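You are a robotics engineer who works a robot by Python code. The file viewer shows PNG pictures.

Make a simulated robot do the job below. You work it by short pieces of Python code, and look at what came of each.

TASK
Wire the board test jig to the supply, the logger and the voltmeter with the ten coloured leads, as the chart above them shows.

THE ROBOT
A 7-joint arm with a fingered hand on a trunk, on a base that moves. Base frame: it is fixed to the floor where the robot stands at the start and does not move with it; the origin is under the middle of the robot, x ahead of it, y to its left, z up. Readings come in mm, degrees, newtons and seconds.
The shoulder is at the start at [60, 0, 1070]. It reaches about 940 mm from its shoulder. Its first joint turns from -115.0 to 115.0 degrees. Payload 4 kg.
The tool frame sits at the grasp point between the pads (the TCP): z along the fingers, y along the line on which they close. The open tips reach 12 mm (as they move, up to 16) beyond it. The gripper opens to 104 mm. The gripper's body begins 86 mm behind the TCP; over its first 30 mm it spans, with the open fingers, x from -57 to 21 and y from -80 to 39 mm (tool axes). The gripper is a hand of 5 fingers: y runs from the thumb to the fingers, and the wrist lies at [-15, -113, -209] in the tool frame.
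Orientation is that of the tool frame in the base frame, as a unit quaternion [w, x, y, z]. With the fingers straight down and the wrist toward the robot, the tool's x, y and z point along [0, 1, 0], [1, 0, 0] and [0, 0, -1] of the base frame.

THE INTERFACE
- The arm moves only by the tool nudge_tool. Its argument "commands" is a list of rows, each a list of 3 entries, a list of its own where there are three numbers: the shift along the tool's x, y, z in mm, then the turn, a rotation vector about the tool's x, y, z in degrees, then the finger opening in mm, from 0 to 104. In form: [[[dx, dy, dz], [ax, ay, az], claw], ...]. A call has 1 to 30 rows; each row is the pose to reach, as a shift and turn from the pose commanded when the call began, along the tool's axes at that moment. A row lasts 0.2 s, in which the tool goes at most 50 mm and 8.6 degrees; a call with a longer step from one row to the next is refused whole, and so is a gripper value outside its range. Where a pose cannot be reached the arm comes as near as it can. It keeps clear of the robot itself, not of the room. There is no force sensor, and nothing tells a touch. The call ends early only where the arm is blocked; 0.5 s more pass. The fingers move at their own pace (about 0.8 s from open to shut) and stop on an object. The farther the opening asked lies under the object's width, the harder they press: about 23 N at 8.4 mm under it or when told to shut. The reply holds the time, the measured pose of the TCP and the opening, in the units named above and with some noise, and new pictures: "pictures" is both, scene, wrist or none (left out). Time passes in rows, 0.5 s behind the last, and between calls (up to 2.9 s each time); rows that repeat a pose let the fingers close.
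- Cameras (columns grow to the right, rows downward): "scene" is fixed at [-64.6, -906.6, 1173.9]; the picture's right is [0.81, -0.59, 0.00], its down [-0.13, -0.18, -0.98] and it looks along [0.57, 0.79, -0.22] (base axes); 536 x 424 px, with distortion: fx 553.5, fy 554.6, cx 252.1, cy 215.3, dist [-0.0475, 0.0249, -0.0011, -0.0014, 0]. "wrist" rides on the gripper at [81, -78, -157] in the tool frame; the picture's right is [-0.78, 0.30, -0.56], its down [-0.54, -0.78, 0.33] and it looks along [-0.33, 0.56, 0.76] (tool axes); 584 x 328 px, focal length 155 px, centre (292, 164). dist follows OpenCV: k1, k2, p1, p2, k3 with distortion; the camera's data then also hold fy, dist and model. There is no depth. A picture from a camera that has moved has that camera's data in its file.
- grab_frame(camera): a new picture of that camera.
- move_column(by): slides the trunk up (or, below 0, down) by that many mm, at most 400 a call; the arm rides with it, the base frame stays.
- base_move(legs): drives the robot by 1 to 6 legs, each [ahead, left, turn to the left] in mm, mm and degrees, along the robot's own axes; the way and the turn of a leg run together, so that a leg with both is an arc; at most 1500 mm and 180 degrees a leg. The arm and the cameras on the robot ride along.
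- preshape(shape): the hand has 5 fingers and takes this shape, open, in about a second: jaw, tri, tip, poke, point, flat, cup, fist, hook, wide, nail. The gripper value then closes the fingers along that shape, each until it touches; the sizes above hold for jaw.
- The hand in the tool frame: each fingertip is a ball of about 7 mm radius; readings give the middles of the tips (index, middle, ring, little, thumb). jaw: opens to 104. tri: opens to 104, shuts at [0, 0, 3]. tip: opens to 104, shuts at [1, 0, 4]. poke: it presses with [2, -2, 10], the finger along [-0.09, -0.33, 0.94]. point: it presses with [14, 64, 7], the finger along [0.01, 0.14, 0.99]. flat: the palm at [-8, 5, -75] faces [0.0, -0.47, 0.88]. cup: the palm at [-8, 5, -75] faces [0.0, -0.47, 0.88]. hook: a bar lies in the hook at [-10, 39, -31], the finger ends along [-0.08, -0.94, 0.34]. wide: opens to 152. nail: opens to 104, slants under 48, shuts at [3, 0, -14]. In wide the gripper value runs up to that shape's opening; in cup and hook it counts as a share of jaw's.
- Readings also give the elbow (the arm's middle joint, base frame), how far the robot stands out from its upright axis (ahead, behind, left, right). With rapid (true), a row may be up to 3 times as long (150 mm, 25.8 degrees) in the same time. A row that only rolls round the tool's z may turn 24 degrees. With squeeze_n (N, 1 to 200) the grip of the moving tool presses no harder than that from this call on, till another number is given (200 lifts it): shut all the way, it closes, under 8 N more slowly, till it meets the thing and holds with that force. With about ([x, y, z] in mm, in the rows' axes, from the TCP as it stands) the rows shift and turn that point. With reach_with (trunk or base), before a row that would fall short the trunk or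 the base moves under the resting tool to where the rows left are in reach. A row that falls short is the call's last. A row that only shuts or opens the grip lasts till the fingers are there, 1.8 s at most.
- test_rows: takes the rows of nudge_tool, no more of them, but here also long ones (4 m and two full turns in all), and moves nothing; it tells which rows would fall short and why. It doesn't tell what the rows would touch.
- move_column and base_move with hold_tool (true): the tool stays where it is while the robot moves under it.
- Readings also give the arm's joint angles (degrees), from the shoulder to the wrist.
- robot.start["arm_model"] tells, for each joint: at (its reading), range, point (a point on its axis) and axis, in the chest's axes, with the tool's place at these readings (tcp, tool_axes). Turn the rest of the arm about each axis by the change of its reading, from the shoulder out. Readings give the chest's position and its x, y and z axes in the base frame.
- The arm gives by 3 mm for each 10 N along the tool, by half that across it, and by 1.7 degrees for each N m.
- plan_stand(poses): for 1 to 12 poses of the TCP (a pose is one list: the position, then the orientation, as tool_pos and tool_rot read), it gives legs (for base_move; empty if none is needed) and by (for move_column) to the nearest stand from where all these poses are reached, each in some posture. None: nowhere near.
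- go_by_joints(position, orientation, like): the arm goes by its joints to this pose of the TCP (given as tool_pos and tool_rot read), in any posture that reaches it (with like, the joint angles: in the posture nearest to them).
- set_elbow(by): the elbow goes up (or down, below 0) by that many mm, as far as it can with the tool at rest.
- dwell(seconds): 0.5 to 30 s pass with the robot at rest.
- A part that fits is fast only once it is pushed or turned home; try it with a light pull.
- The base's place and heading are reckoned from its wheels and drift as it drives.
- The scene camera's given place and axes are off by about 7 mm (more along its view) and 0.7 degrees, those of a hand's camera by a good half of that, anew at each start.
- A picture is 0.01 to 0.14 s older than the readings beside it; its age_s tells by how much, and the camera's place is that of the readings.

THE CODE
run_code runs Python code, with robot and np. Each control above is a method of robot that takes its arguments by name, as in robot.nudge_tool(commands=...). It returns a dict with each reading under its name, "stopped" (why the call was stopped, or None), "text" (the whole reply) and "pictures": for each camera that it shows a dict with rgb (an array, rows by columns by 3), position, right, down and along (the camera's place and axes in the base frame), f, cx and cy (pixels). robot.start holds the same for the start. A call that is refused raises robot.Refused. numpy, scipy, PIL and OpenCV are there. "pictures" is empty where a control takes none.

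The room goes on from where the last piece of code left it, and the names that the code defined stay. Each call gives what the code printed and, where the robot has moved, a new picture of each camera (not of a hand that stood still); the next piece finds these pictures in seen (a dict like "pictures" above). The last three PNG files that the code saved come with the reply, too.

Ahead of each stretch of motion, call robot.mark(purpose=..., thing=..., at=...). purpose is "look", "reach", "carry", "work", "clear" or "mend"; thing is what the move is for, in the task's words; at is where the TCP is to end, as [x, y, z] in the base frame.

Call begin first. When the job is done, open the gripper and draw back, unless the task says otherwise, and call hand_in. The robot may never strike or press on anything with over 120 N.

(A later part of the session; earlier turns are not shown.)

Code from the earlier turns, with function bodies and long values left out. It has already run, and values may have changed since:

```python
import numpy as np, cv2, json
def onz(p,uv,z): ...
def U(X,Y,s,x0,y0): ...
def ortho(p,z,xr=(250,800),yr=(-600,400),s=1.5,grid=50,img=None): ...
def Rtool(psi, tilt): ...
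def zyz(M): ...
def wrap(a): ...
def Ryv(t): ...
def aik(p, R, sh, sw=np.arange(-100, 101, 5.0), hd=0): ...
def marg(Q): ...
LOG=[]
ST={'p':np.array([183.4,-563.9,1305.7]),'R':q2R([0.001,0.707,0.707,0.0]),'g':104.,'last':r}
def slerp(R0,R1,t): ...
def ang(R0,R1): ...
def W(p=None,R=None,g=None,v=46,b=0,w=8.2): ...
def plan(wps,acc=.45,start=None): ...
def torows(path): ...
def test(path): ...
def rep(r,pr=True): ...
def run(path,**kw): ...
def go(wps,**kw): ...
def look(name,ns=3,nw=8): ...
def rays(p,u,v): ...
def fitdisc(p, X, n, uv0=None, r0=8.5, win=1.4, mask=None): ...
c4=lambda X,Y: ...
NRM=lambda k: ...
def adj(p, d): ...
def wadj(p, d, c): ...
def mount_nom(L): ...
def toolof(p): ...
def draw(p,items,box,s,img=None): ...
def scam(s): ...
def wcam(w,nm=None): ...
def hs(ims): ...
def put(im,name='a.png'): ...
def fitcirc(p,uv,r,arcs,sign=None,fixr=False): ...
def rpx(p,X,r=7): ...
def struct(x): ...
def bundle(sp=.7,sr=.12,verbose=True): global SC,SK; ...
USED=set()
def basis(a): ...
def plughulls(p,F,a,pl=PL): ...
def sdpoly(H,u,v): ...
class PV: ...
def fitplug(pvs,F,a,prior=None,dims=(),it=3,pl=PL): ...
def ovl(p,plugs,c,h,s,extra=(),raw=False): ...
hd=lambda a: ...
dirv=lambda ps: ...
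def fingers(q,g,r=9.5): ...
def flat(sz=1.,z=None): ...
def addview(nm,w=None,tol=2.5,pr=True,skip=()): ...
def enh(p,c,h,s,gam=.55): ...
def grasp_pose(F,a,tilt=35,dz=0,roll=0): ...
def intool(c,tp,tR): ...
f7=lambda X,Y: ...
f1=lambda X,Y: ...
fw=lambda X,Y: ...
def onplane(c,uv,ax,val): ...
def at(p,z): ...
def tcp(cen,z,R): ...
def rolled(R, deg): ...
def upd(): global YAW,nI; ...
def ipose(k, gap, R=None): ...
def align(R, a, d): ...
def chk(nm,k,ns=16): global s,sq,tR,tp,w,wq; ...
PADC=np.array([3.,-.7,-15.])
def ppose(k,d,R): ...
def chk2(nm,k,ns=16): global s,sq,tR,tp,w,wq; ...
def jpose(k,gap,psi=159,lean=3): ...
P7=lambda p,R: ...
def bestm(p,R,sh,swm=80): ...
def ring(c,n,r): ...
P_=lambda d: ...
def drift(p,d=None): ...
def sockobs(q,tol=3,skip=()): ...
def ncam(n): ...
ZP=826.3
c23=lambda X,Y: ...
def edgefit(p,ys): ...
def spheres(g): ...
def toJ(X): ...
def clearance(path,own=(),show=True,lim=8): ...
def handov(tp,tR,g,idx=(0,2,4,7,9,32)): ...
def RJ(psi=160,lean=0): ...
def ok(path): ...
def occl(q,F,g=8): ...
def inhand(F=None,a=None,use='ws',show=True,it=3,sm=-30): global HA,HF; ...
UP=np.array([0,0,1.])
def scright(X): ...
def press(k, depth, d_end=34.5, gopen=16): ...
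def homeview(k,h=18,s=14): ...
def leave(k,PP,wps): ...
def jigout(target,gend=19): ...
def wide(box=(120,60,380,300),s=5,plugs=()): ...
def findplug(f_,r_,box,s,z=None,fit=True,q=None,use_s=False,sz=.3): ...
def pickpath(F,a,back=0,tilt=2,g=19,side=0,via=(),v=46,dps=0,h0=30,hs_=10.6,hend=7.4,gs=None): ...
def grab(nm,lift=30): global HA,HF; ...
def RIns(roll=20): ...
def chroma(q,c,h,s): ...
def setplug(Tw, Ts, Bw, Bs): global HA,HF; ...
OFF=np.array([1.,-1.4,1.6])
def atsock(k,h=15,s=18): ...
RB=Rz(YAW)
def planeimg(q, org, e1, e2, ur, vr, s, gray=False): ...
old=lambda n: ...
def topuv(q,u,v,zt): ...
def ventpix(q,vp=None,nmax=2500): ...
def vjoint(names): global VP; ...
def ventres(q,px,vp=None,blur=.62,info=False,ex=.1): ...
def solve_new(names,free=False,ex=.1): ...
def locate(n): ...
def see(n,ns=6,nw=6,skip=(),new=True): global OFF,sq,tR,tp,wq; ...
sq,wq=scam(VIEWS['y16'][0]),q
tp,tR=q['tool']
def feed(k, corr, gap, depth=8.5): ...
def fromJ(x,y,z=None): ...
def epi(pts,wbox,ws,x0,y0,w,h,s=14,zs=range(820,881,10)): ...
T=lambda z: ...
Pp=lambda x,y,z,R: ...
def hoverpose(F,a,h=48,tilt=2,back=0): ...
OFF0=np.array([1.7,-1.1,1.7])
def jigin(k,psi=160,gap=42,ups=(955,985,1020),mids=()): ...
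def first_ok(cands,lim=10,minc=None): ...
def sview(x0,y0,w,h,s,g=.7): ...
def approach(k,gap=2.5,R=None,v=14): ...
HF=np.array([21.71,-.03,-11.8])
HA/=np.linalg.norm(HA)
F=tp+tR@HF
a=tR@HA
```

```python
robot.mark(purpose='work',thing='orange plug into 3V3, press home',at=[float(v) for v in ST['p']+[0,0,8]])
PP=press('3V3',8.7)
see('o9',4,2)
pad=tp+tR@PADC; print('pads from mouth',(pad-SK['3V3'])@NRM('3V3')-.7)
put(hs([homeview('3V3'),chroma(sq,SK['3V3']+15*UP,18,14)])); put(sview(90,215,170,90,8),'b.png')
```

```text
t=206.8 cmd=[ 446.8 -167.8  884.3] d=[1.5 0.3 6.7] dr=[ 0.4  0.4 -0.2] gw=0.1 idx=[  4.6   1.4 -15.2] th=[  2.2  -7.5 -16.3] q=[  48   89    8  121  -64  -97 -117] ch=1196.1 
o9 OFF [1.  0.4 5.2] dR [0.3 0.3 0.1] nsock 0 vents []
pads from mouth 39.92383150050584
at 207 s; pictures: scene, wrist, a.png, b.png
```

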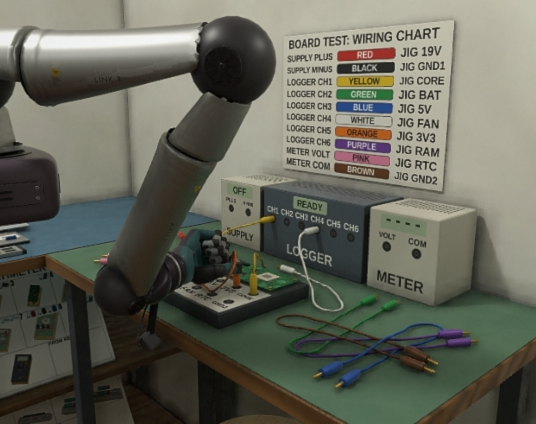

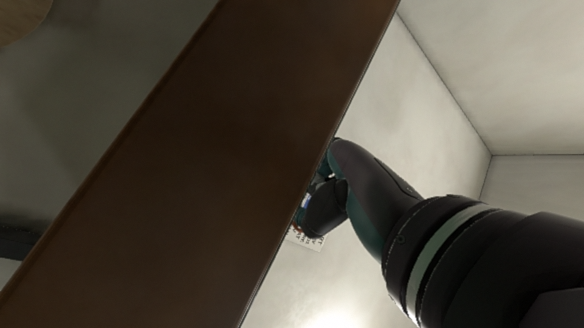

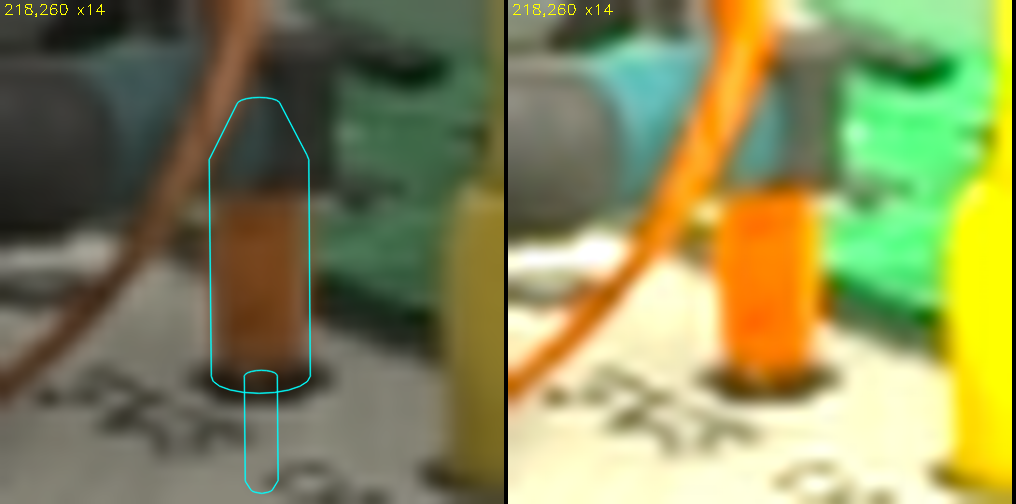

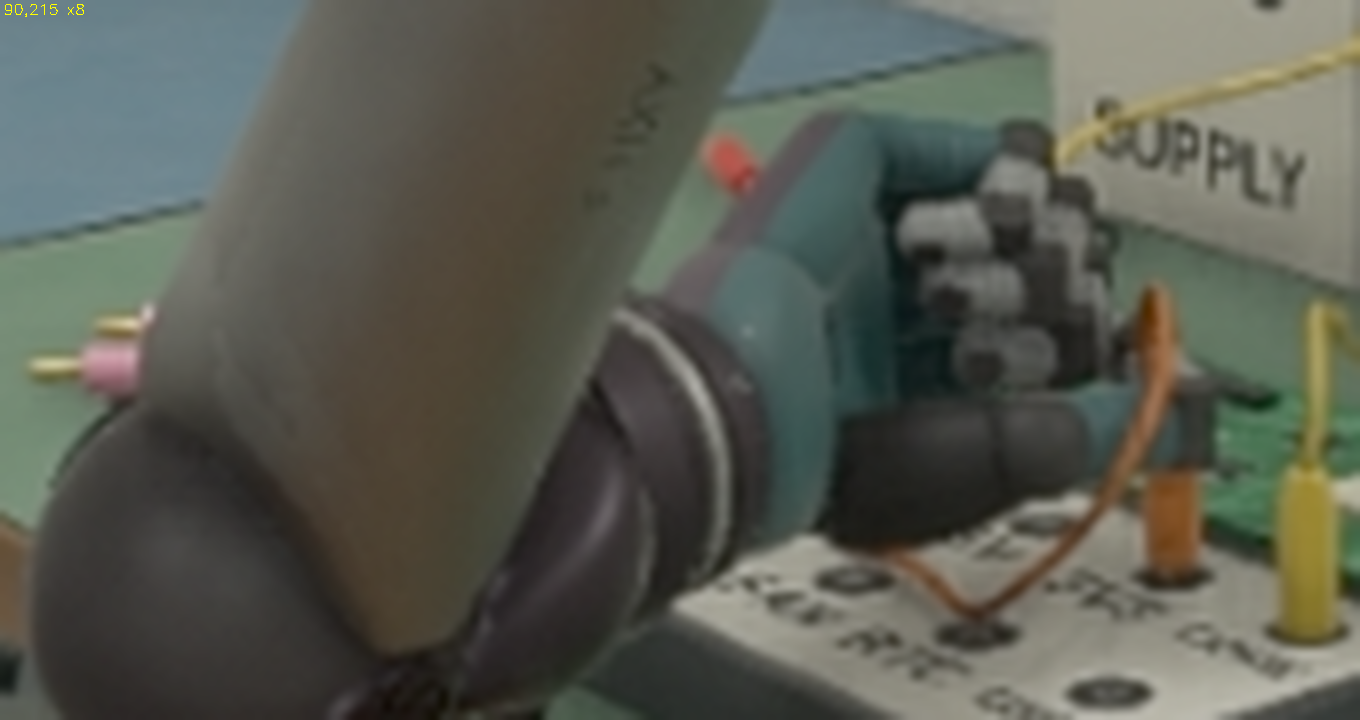

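```python
for L in LOG:
    pad=L['p']+L['R']@PADC
    for k in ('CORE','3V3'):
        if np.linalg.norm((pad-SK[k])[:2])<12 and pad[2]<900:
            print(k,L['clock'],'cmd h',round((L['cp']+L['cR']@PADC-SK[k])[2]-.7,1),'read h',round(pad[2]-SK[k][2]-.7,1),'xy',(pad-SK[k])[:2].round(1),'gw',L['gw'],L['ft'][0],L['ft'][4],L['q'].round())
see('o9',12,2)
put(hs([homeview('3V3',14,22),homeview('CORE',14,22)]))
```

```text
CORE 81.3 cmd h 37.0 read h 38.8 xy [-2.1  2.1] gw 8.1 [  2.6  10.3 -13.4] [  1.7 -12.1 -15.4] [  56.   88.    8.  116.  -72.  -92. -112.]
CORE 82.7 cmd h 26.0 read h 27.3 xy [-1.8  1.9] gw 8.1 [  2.6  10.3 -13.4] [  1.7 -12.1 -15.4] [  56.   90.    8.  114.  -72.  -92. -112.]
CORE 86.5 cmd h 31.5 read h 37.2 xy [1.5 0. ] gw 0.1 [  3.8   3.1 -13.9] [  2.3  -8.1 -15.8] [  56.   89.    9.  116.  -72.  -91. -112.]
CORE 87.6 cmd h 40.0 read h 39.5 xy [1.8 0.4] gw 0.1 [  3.8   3.1 -13.9] [  0.9 -10.6 -14.7] [  56.   88.    9.  116.  -72.  -92. -112.]
3V3 200.7 cmd h 35.5 read h 37.1 xy [-2.1  0.4] gw 7.0 [  2.9   9.6 -14. ] [  2.5 -11.8 -15.8] [  36.   90.    0.  120.  -57. -108. -112.]
3V3 202.3 cmd h 25.1 read h 26.3 xy [-2.6 -0.2] gw 7.0 [  2.9   9.6 -14. ] [  2.5 -11.8 -15.8] [  44.   91.    5.  119.  -63. -101. -116.]
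3V3 206.8 cmd h 34.6 read h 41.4 xy [1.2 1.6] gw 0.1 [  4.6   1.4 -15.2] [  2.2  -7.5 -16.3] [  48.   89.    8.  121.  -64.  -97. -117.]
o9 OFF [1.  0.4 5.2] dR [0.3 0.3 0.1] nsock 0 vents []
at 207 s; pictures: a.png
```

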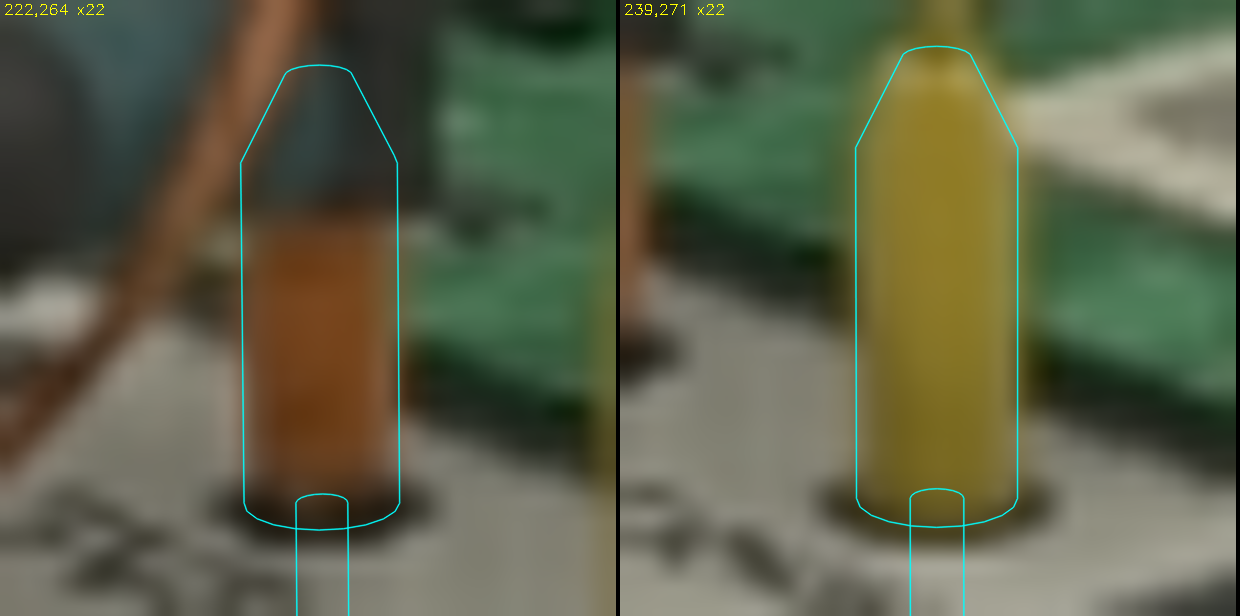

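```python
R=ST['R']
run([(PP(32.3),R,0.),(PP(30.3),R,0.)],squeeze_n=20)
def padh(k): 
    L=LOG[-1]; return round(float((L['p']+L['R']@PADC-SK[k])@NRM(k)-.7),1)
see('o10',10,1); print('pads',padh('3V3'))
put(hs([homeview('3V3',14,22),homeview('CORE',14,22)]))
```

```text
t=207.5 cmd=[ 446.8 -167.8  880.1] d=[ 0.1 -1.2  6. ] dr=[ 0.4  0.4 -0.2] gw=0.1 idx=[  4.6   1.4 -15.2] th=[  2.2  -7.5 -16.3] q=[  47   89    8  120  -65  -97 -117] ch=1196.1 
o10 OFF [0.  0.1 5.5] dR [0.3 0.3 0.1] nsock 0 vents []
pads 36.5
at 208 s; pictures: scene, wrist, a.png
```

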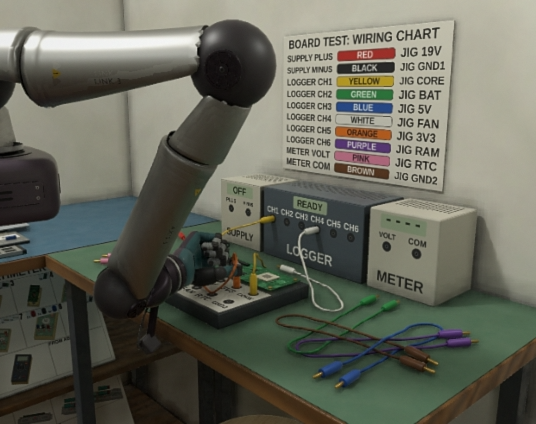

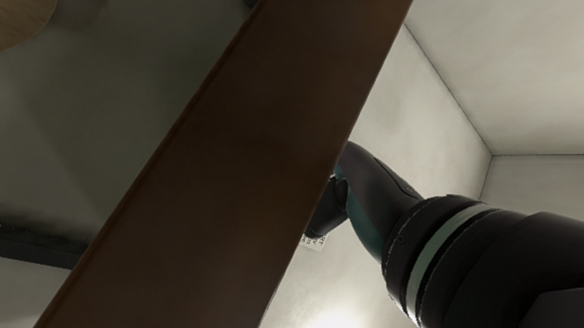

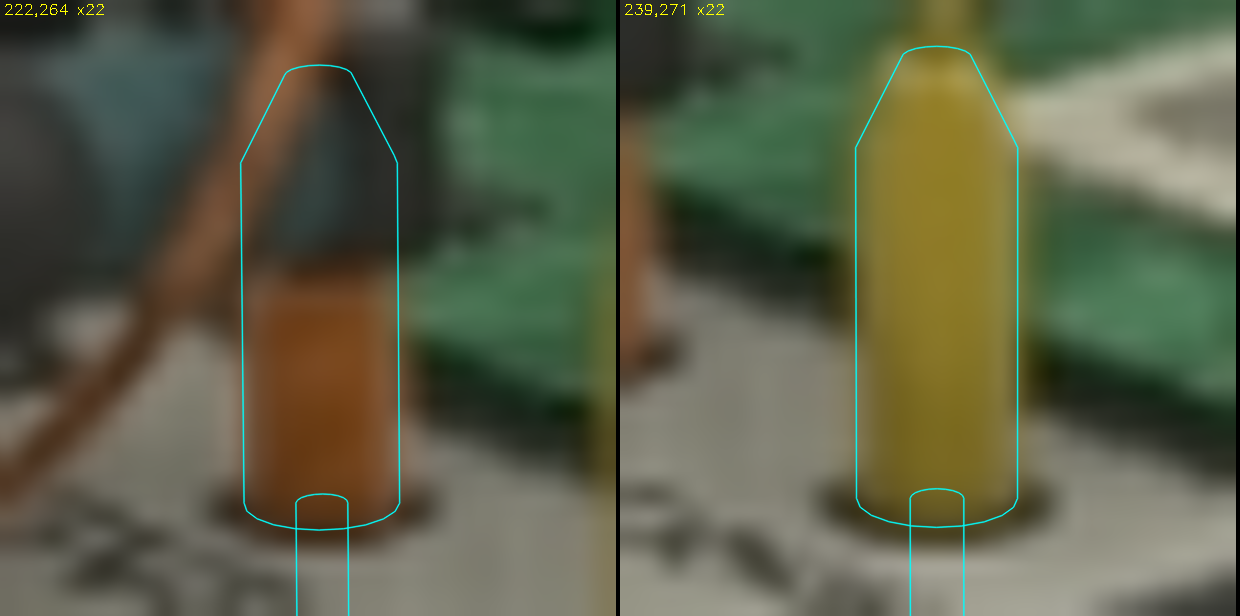

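```python
def tug(k,PP,a=36.5,b=40.5):
    USED.add(k); R=ST['R']
    robot.mark(purpose='work',thing='plug in %s, light pull'%k,at=[float(v) for v in PP(b)])
    run([(PP(a),R,0.),(PP(b),R,0.)],squeeze_n=3); print('pads after pull',padh(k))
def jigout(target,gend=19,opts=((28,30,30,.25),(24,38,25,.25),(20,38,25,.25),(20,30,45,.25),(17,25,60,.2),(17,20,70,.3))):
    p0=ST['p']; R=ST['R']; st=dict(p=p0,R=R,g=20.); pt,Rt=target; out=[]
    for bk,up,fw,t1 in opts:
        p1=p0-R[:,2]*bk+UP*4; p2=p1+UP*up; p3=p0+dirv(YAW)*fw+UP*80+(pt-p0)*[0,.25,0]
        out.append([(p0,R,20.)]+plan([W(p1,R,20,v=25,b=10),W(p2,slerp(R,Rt,.04),20,b=20),W(p3,slerp(R,Rt,t1+.1),20,b=60),W(at((p3+pt)/2,max(960,pt[2])),slerp(R,Rt,.7),20,b=80),W(pt,Rt,gend)],start=st))
    return out
tug('3V3',PP)
ph,Rh=hoverpose(np.array([470,195,826.]),dirv(55),h=62)
path=first_ok(jigout((ph,Rh)))
robot.mark(purpose='reach',thing='orange lead, second plug',at=[float(v) for v in ph])
run(path,squeeze_n=200)
see('o11',2,3)
put(wide((180,100,380,290),6)); put(hs([sview(90,215,190,100,6),homeview('3V3',20,15)]),'b.png')
```

```text
t=208.5 cmd=[ 446.8 -167.8  890.3] d=[ 0.9 -0.6  0.5] dr=[ 0.4  0.6 -0.2] gw=0.1 idx=[  6.3   2.2 -13.4] th=[  1.3 -10.  -15.4] q=[  47   88    8  121  -64  -97 -117] ch=1196.6 
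pads after pull 41.3
variant 0 20 rows; near: {'CORE': (9.7, 0, (1, -36, -13)), '3V3': (9.5, 0, (3, -19, -15))}
t=214.3 cmd=[456.5 177.8 865.6] d=[ 2.7 -0.7  0.6] dr=[-0.1  0.1  0. ] gw=20.2 idx=[  2.8  17.1 -13.2] th=[  1.9 -17.8 -16.5] q=[ -1  88  68 100  62 -95 -40] ch=1192.3 
o11 OFF [ 2.2 -0.7  0.9] dR [-0.1  0.1  0.2] nsock 2 vents []
at 214 s; pictures: scene, wrist, a.png, b.png
```

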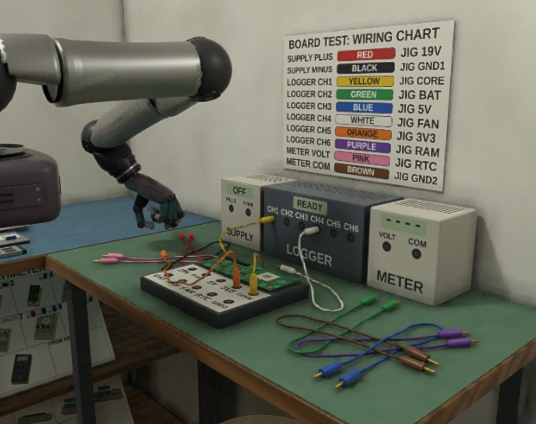

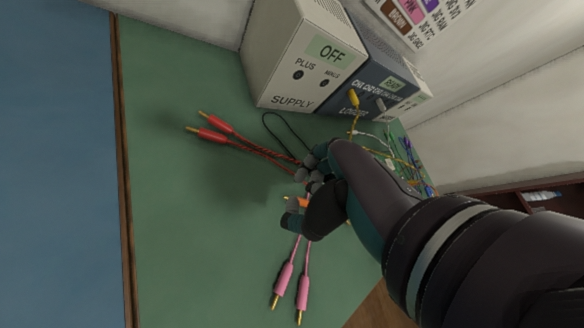

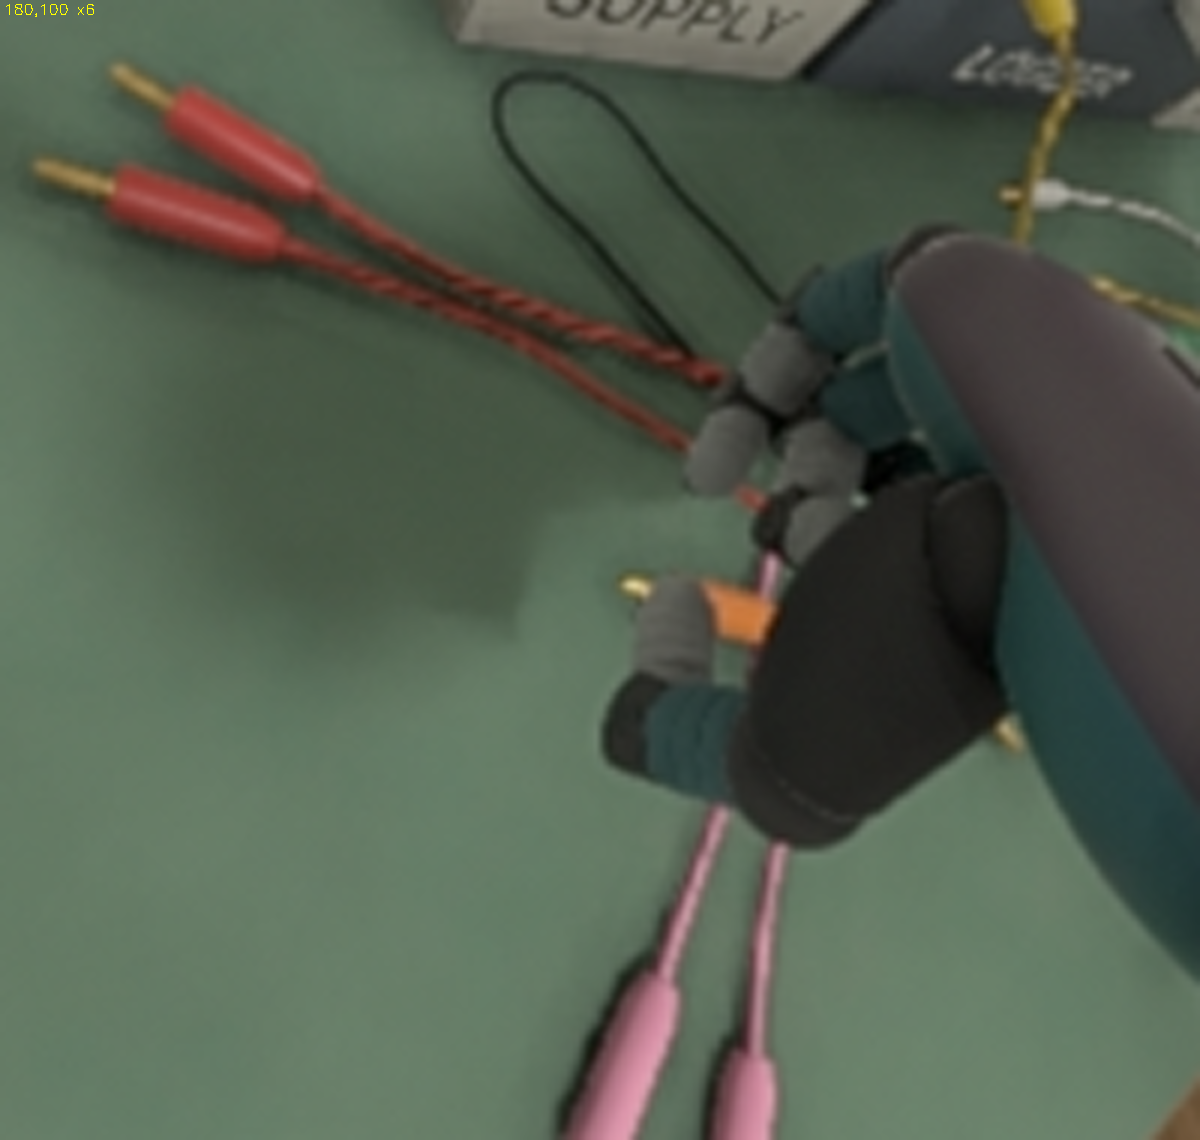

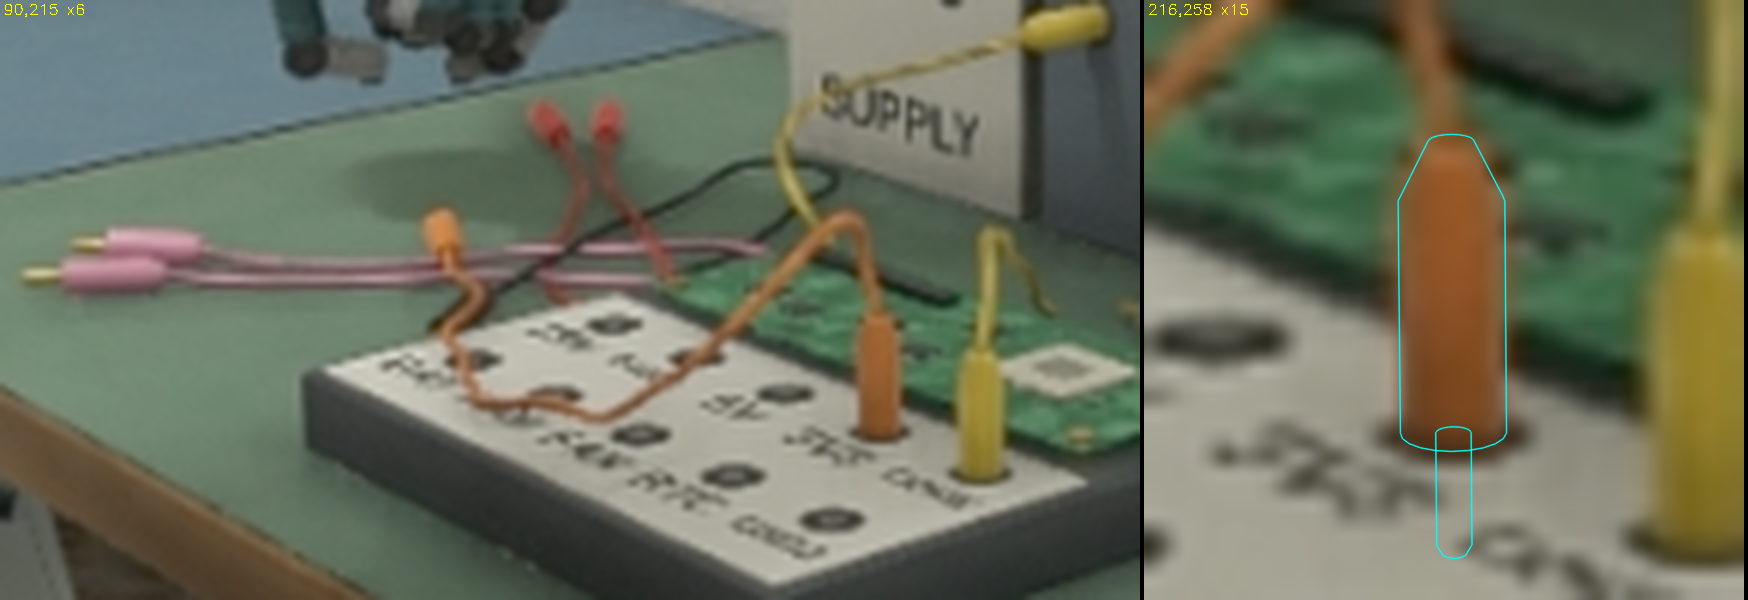

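```python
see('o11',8,8)
T=onz(wq,U(622,585,6,180,100),826); B=onz(wq,U(770,620,6,180,100),830); a=(T-B)/np.linalg.norm(T-B); F=T-15*a; print(T,B,hd(a))
pv=[PV(wq,F,a,occl(wq,F,19)),PV(sq,F,a,occl(sq,F,19))]
o=fitplug(pv,F,a,lambda F_,a_:np.array([(a_[2]+.05)/.1,(F_[2]-828)/3]),it=3); F2,a2=o[:2]; print(F2,hd(a2),a2[2],o[3],o[4])
put(hs([ovl(wq,[(F2,a2)],F2-10*a2,24,14),ovl(sq,[(F2,a2)],F2-15*a2,18,18),chroma(sq,F2-15*a2,18,14)]))
for px in ((772,560),(758,670),(720,810)):
    X=onz(wq,U(*px,6,180,100),822.5); print(Rtool(hd(a2),0).T@(X-F2))
```

```text
o11 OFF [ 2.2 -0.7  0.9] dR [-0.1  0.1  0.2] nsock 2 vents []
[458.59 164.66 826.  ] [442.51 123.56 830.  ] 68.620995957734
[453.65 151.58 827.69] 67.3163181738939 -0.025962400388517697 [0.33 0.55 0.55 0.35 0.6 ] [9.9, 9.8]
[-35.09  20.46   5.19]
[-32.81 -11.35   5.19]
[-24.12 -47.49   5.19]
at 214 s; pictures: a.png
```

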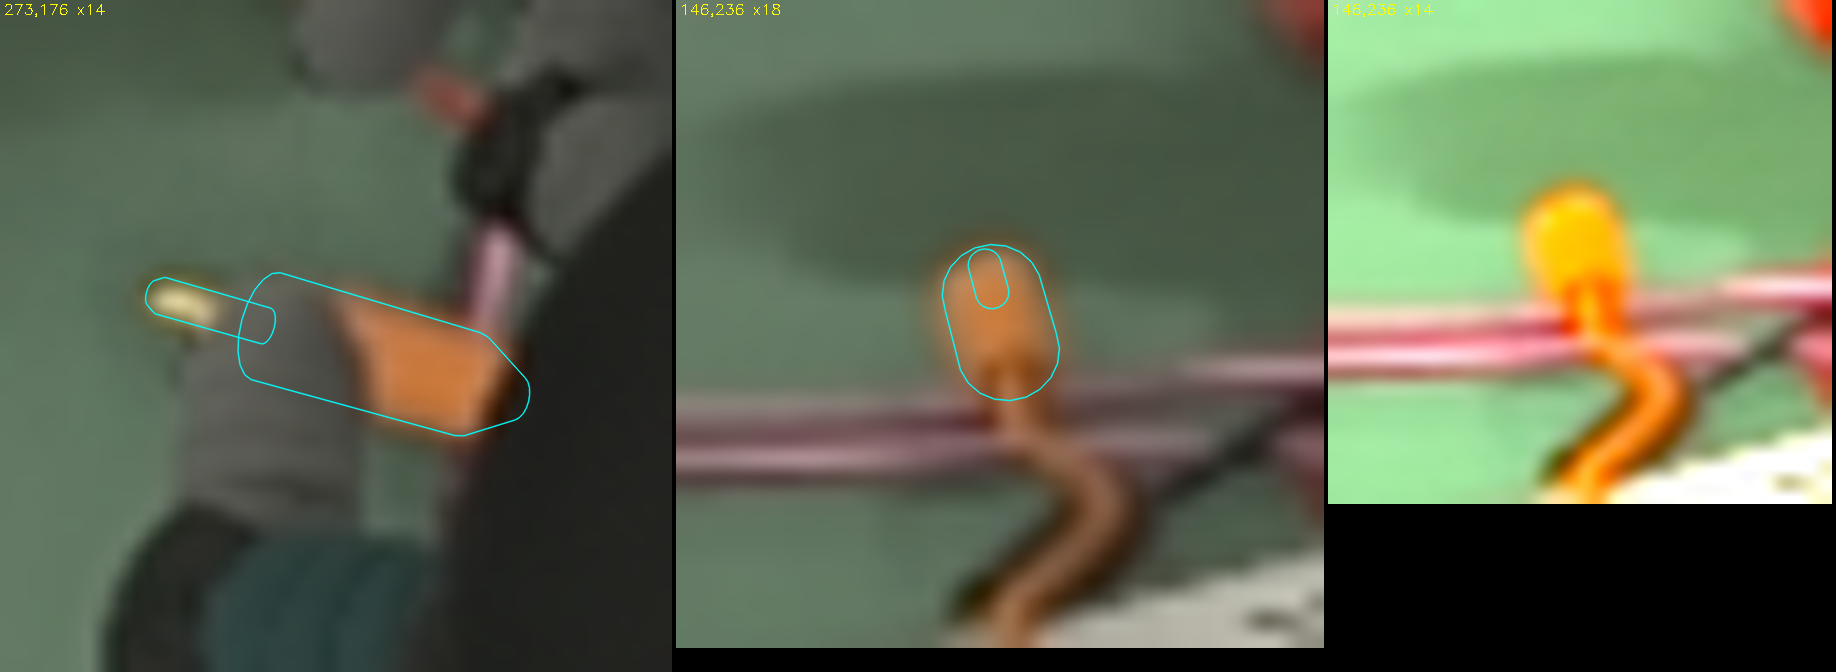

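```python
path=pickpath(F2,a2,h0=26,hend=10.2,gs=20); ok(path); clearance(path)
robot.mark(purpose='reach',thing='orange lead, second plug',at=[float(v) for v in path[-1][0]])
run(path)
robot.mark(purpose='carry',thing='orange plug to logger CH5',at=[float(v) for v in SK['CH5']+NRM('CH5')*25])
grab('o12')
F,a=inhand()
```

```text
5 rows; near: {'bench': (-1.4, 4, (1, -35, -13))}
t=215.8 cmd=[443.6 131.7 814.5] d=[ 0.7 -0.5  1.7] dr=[ 0.   0.7 -0.5] gw=20.2 idx=[  2.8  17.1 -13.2] th=[  1.9 -17.8 -16.5] q=[  7  91  59 108  49 -85 -43] ch=1202.6 
t=217.4 cmd=[443.6 131.7 814.5] d=[ 0.7 -0.5  1.9] dr=[ 0.   0.7 -0.5] gw=6.9 idx=[  3.3  10.  -12.5] th=[  2.5 -12.4 -14.9] q=[  7  91  59 108  49 -85 -43] ch=1202.6 
t=218.7 cmd=[443.6 131.7 844.5] d=[2.1 0.2 2. ] dr=[ 0.   0.7 -0.5] gw=6.9 idx=[  3.3  10.  -12.5] th=[  2.5 -12.4 -14.9] q=[  8  88  62 110  52 -86 -44] ch=1202.6 
o12 OFF [ 1.  -0.2  2. ] dR [-0.   0.5 -0.3] nsock 4 vents []
HF [23.48 -1.48 -9.63] HA [ 1.    0.01 -0.  ] tip [38.48 -1.36 -9.67] sd [0.4  0.5  0.98 0.46 0.77] [7.8, 10.9]
at 219 s; pictures: scene, wrist, a.png
```

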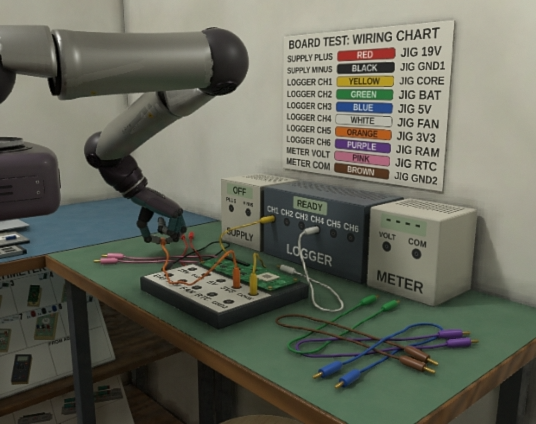

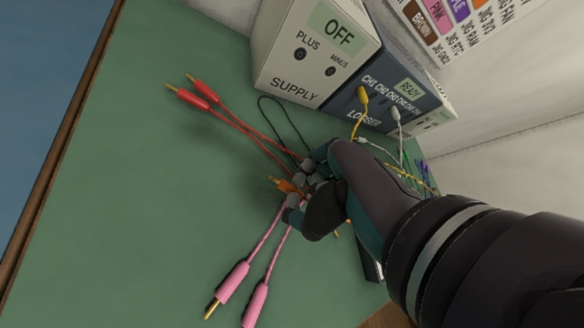

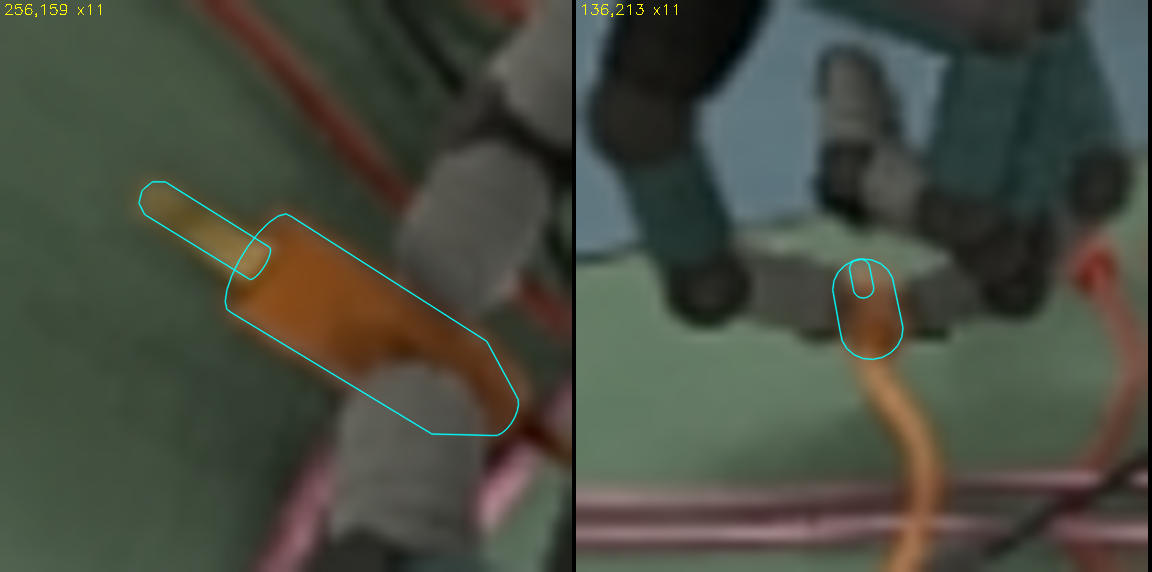

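```python
def insin(k,roll=20,gap=31,mids=(),zt=1000,up=60):
    Ri=align(RIns(roll),HA,-NRM(k)); pi=ipose(k,gap,Ri)-OFF0; p0,R0=ST['p'],ST['R']; n=len(mids)
    w=[W(p0+UP*up+(((mids[0] if n else pi)-p0)*[.15,.15,0]),slerp(R0,Ri,.08),0,v=24,b=35)]
    w+=[W(m,slerp(R0,Ri,.1+.8*(i+1)/(n+1)),0,v=38,b=90) for i,m in enumerate(mids)]
    w+=[W(pi+UP*45+NRM(k)*8,slerp(R0,Ri,.97),0,v=34,b=30),W(pi,Ri,0,v=14)]
    return plan(w)
path=insin('CH5',20,38,mids=[fromJ(135,215,1030),fromJ(150,-20,1040)])
ok(path); clearance(path,lim=15)
run(path,squeeze_n=10)
see('o13',4,5)
F,a=inhand(); put(sview(140,180,220,140,6),'b.png')
```

```text
20 rows; near: {}
t=223.2 cmd=[ 579.8 -173.2  894.9] d=[ 1.1 -1.3  1.9] dr=[-0.3  0.3 -0.2] gw=5.7 idx=[  4.9   8.5 -12.6] th=[  2.5 -12.4 -14.9] q=[ 20  78  49  85  75 -99 -33] ch=1199.5 
o13 OFF [ 1.8 -0.4  1.6] dR [-0.2  0.2  0. ] nsock 1 vents [(1, 800, -34, 1.9)]
HF [23.14 -1.03 -6.43] HA [ 1.   -0.    0.07] tip [38.11 -1.07 -5.46] sd [0.35 0.42 0.36 0.48 0.4 ] [14.5, 5.7]
at 223 s; pictures: scene, wrist, a.png, b.png
```

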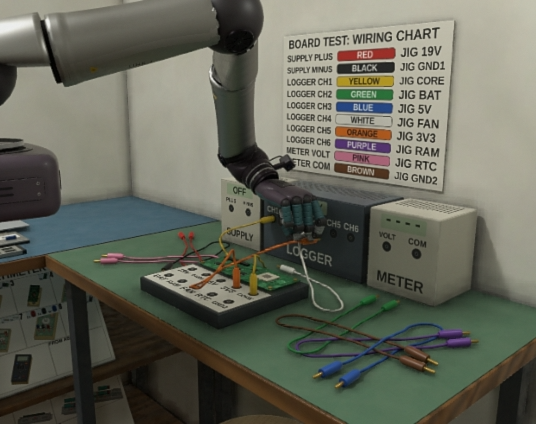

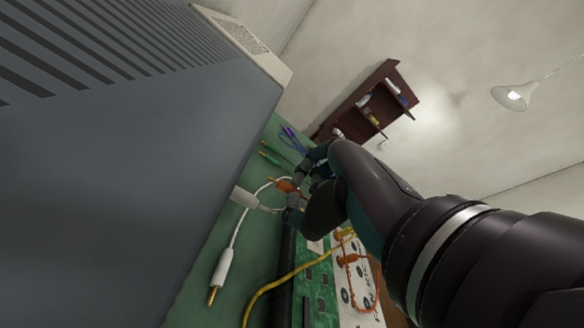

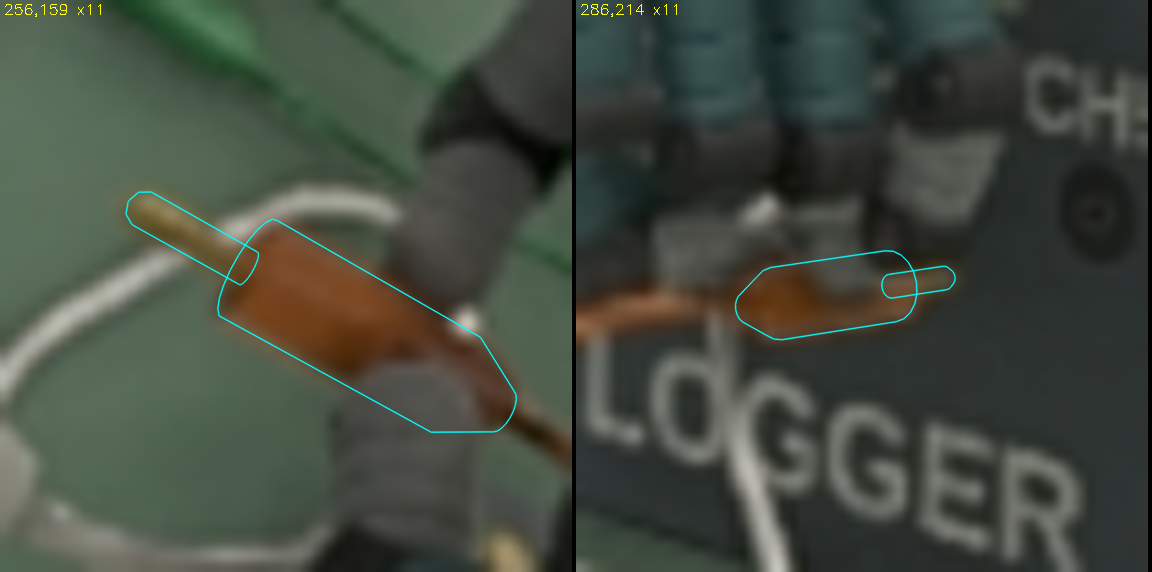

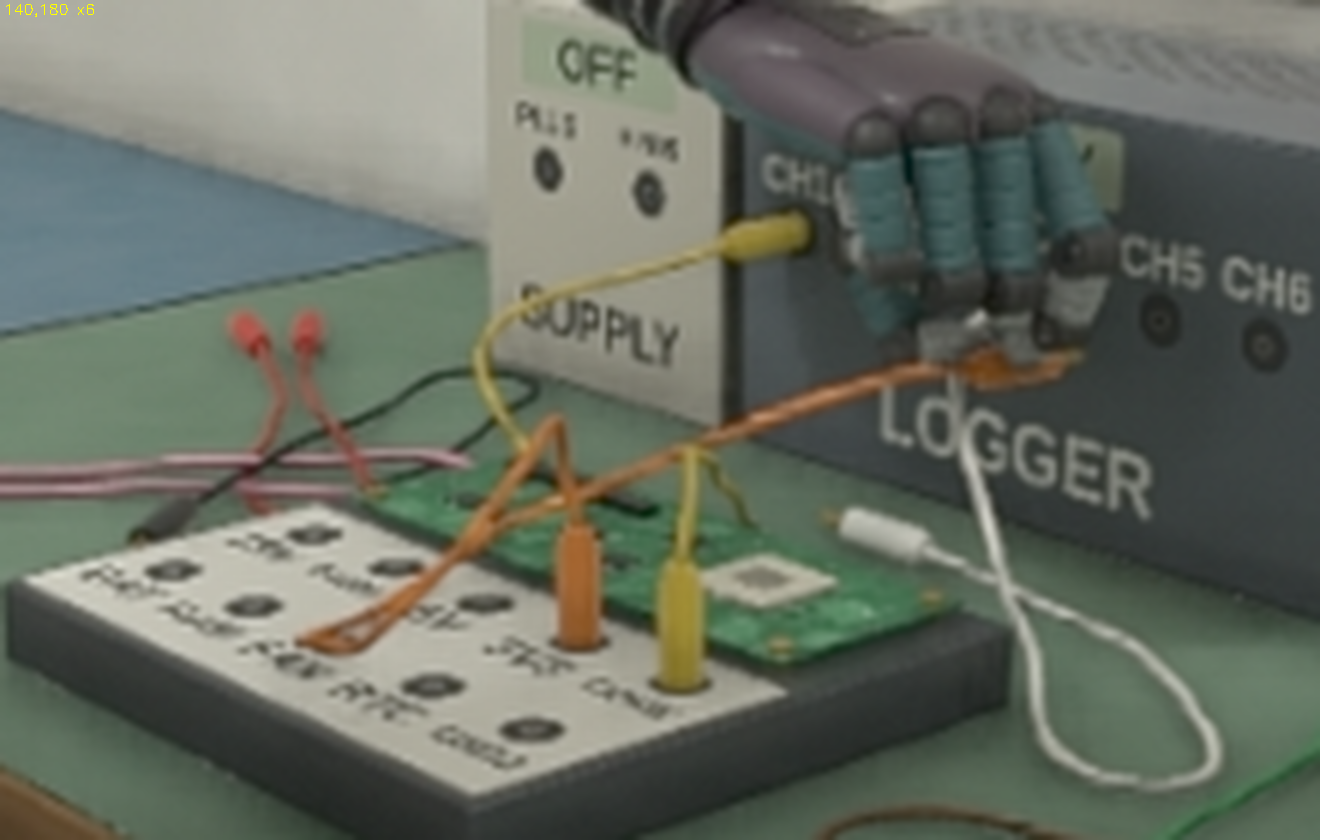

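```python
see('o13',12,8)
F,a=inhand(show=False)
put(hs([chroma(sq,F,14,20),ovl(sq,[(F,a)],F,14,20),ovl(wq,[(F,a)],F,19,15)]))
print('at pads',HF+HA*(3-HF[0])/HA[0]); M=SK['CH5']+.7*NRM('CH5'); print(RB.T@(F+15*a-M))
```

```text
o13 OFF [ 1.8 -0.4  1.6] dR [-0.2  0.2  0.1] nsock 1 vents [(1, 800, -33, 1.8)]
HF [23.12 -1.   -6.37] HA [ 1.   -0.    0.07] tip [38.09 -1.04 -5.39] sd [0.35 0.42 0.36 0.47 0.4 ] [14.6, 5.7]
at pads [ 3.   -0.95 -7.67]
[-38.22  -1.05  -4.2 ]
at 223 s; pictures: a.png
```

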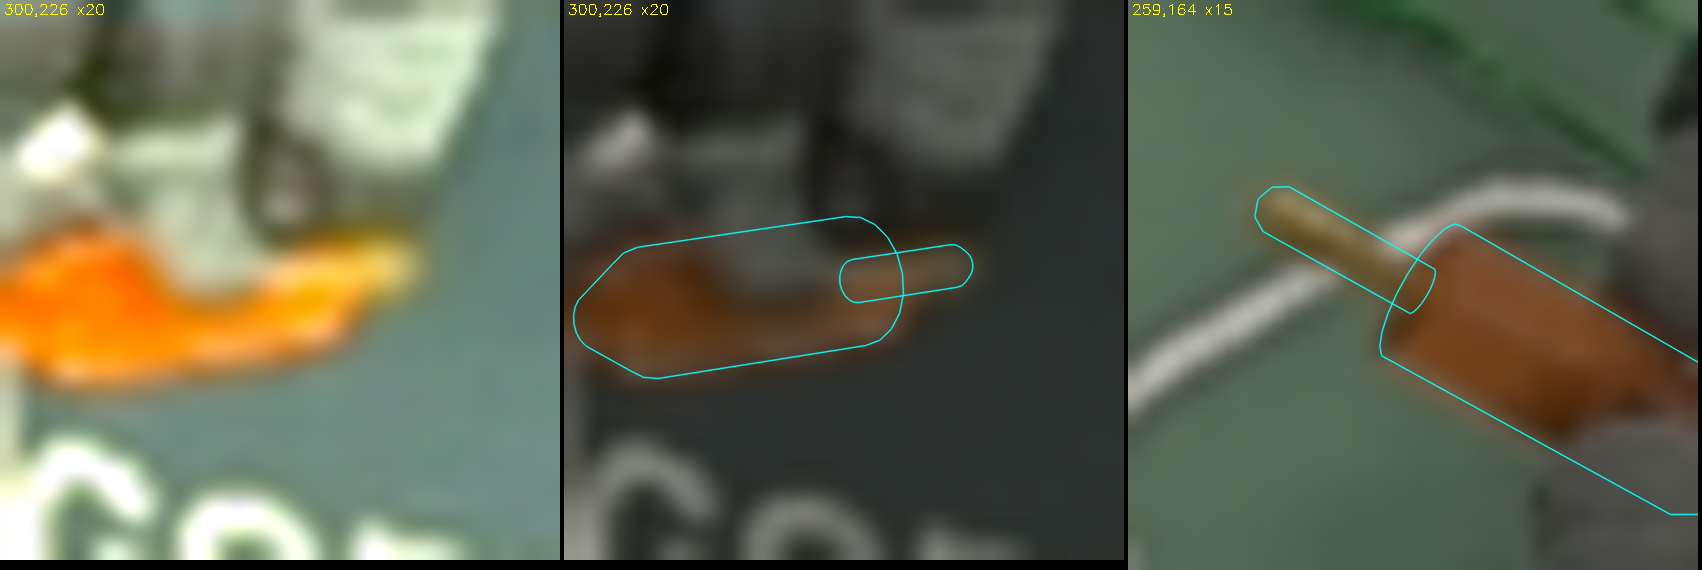

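```python
def approach_roll(k,roll,gap=2.5):
    R=align(RIns(roll),HA,-NRM(k)); R0=align(ST['R'],HA,-NRM(k)); g0=(ST['p']+OFF+ST['R']@(HF+15*HA)-SK[k])@NRM(k)-.7
    w=[]
    for t in (.25,.5,.75,1.):
        Rt=slerp(R0,R,t); w.append(W(ipose(k,g0+(14-g0)*t,Rt)-OFF,Rt,0,v=12,b=3))
    w.append(W(ipose(k,gap,R)-OFF,R,0,v=5))
    path=plan(w); clearance(path,lim=8); return path
path=approach_roll('CH5',-15); ok(path); run(path,squeeze_n=8)
see('o14',5,6)
atsock('CH5')
```

```text
9 rows; near: {'CH4': (7.3, 8, (1, -30, -13))}
t=225.6 cmd=[ 615.2 -164.3  895.6] d=[ 0.3 -2.6  0.4] dr=[-0.1  0.3 -0.2] gw=5.5 idx=[  3.6   8.5 -13.2] th=[  4.1 -14.  -15.1] q=[ 38  79  64  83  85 -77 -48] ch=1201.4 
o14 OFF [ 1.1 -1.4  0.8] dR [-0.1  0.3 -0.2] nsock 2 vents [(1, 800, -33, 4.8), (2, 800, -116, 7.6)]
tip-mouth [-3.22 -1.01 -0.93]
at 226 s; pictures: scene, wrist, a.png
```

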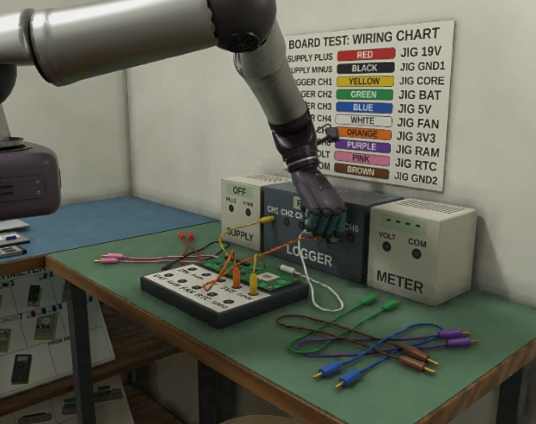

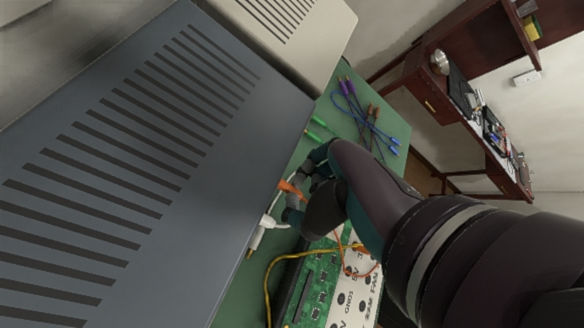

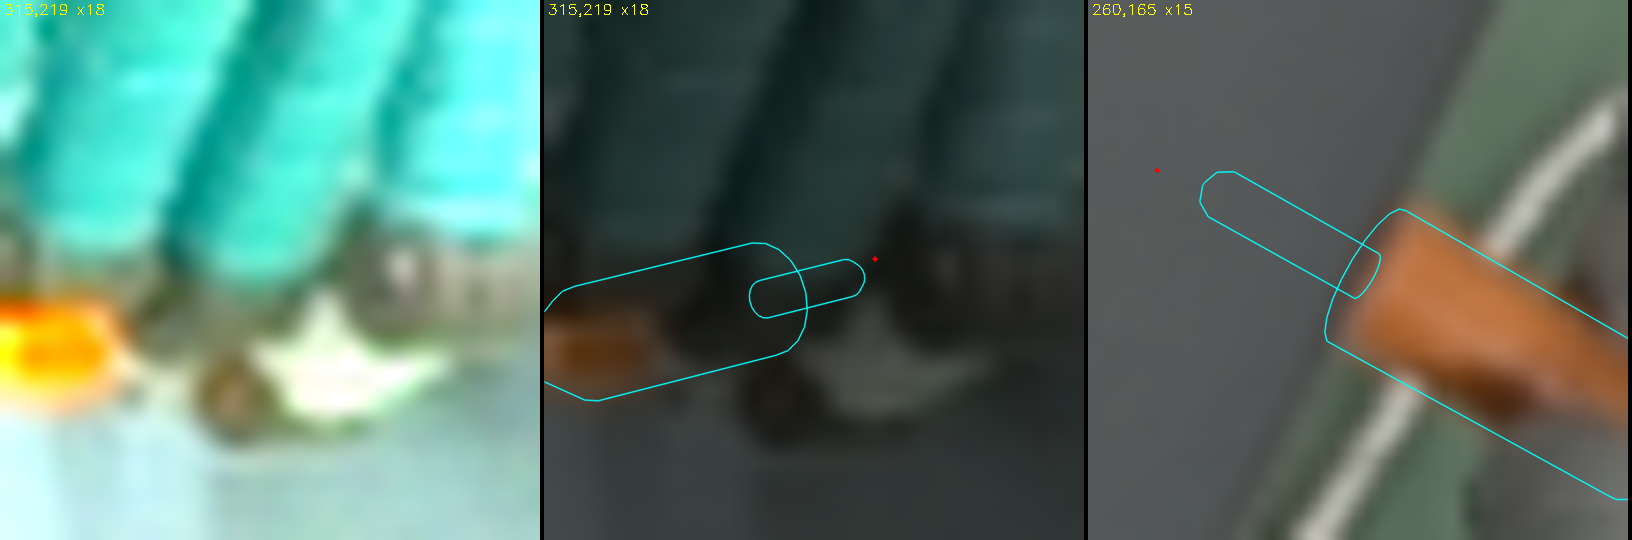

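```python
feed('CH5',(0,1.15,.9),3.2)
see('o15',5,6)
F=tp+tR@HF; a=tR@HA; print('tip-mouth',RB.T@(F+15*a-SK['CH5']-.7*NRM('CH5')))
put(hs([chroma(sq,F-20*a,16,16),ovl(sq,[(F,a)],F-20*a,16,16),ovl(wq,[(F,a)],F-15*a,20,14)]))
```

```text
t=227.2 cmd=[ 626.7 -162.   896.5] d=[-0.  -1.3  0.2] dr=[-0.1  0.3 -0.3] gw=5.8 idx=[  3.6   8.5 -13.2] th=[  2.  -12.9 -15. ] q=[ 37  80  64  80  85 -78 -50] ch=1201.4 
o15 OFF [ 1.8 -1.2  0.7] dR [-0.2  0.2 -0.1] nsock 3 vents [(1, 800, -30, 5.0), (2, 800, -106, 7.9)]
tip-mouth [ 9.11  0.32 -0.19]
at 228 s; pictures: scene, wrist, a.png
```

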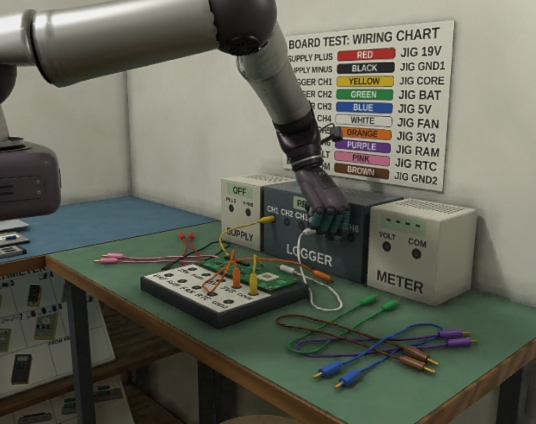

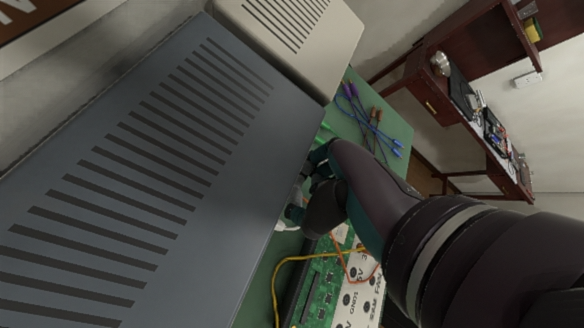

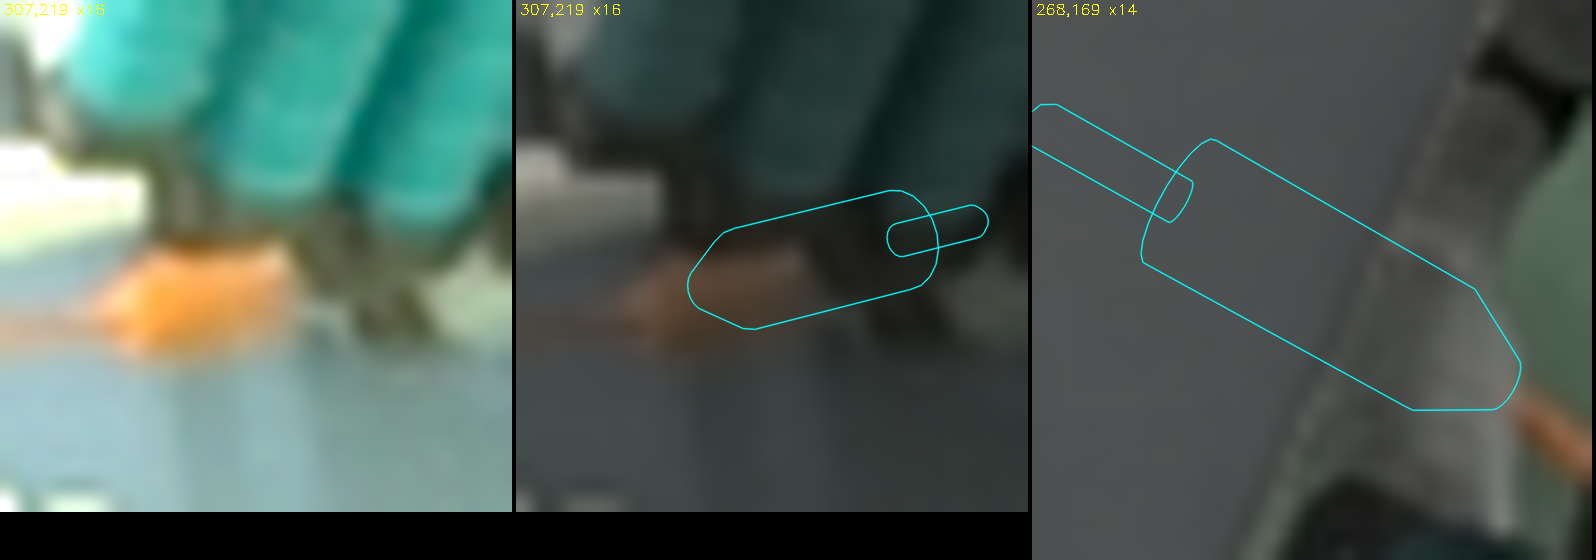

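```python
HFf,HAf=HF.copy(),HA.copy()
see('o16',8,4)
put(sview(190,205,200,135,7),'a.png'); put(ortho(sq,ZP,(380,720),(-380,40),3),'b.png'); put(wide((240,60,420,328),4),'c.png')
```

```text
o16 OFF [ 1.7 -1.2  0.7] dR [-0.2  0.2 -0.1] nsock 3 vents [(1, 800, -31, 4.9), (2, 800, -107, 8.1)]
at 228 s; pictures: a.png, b.png, c.png
```

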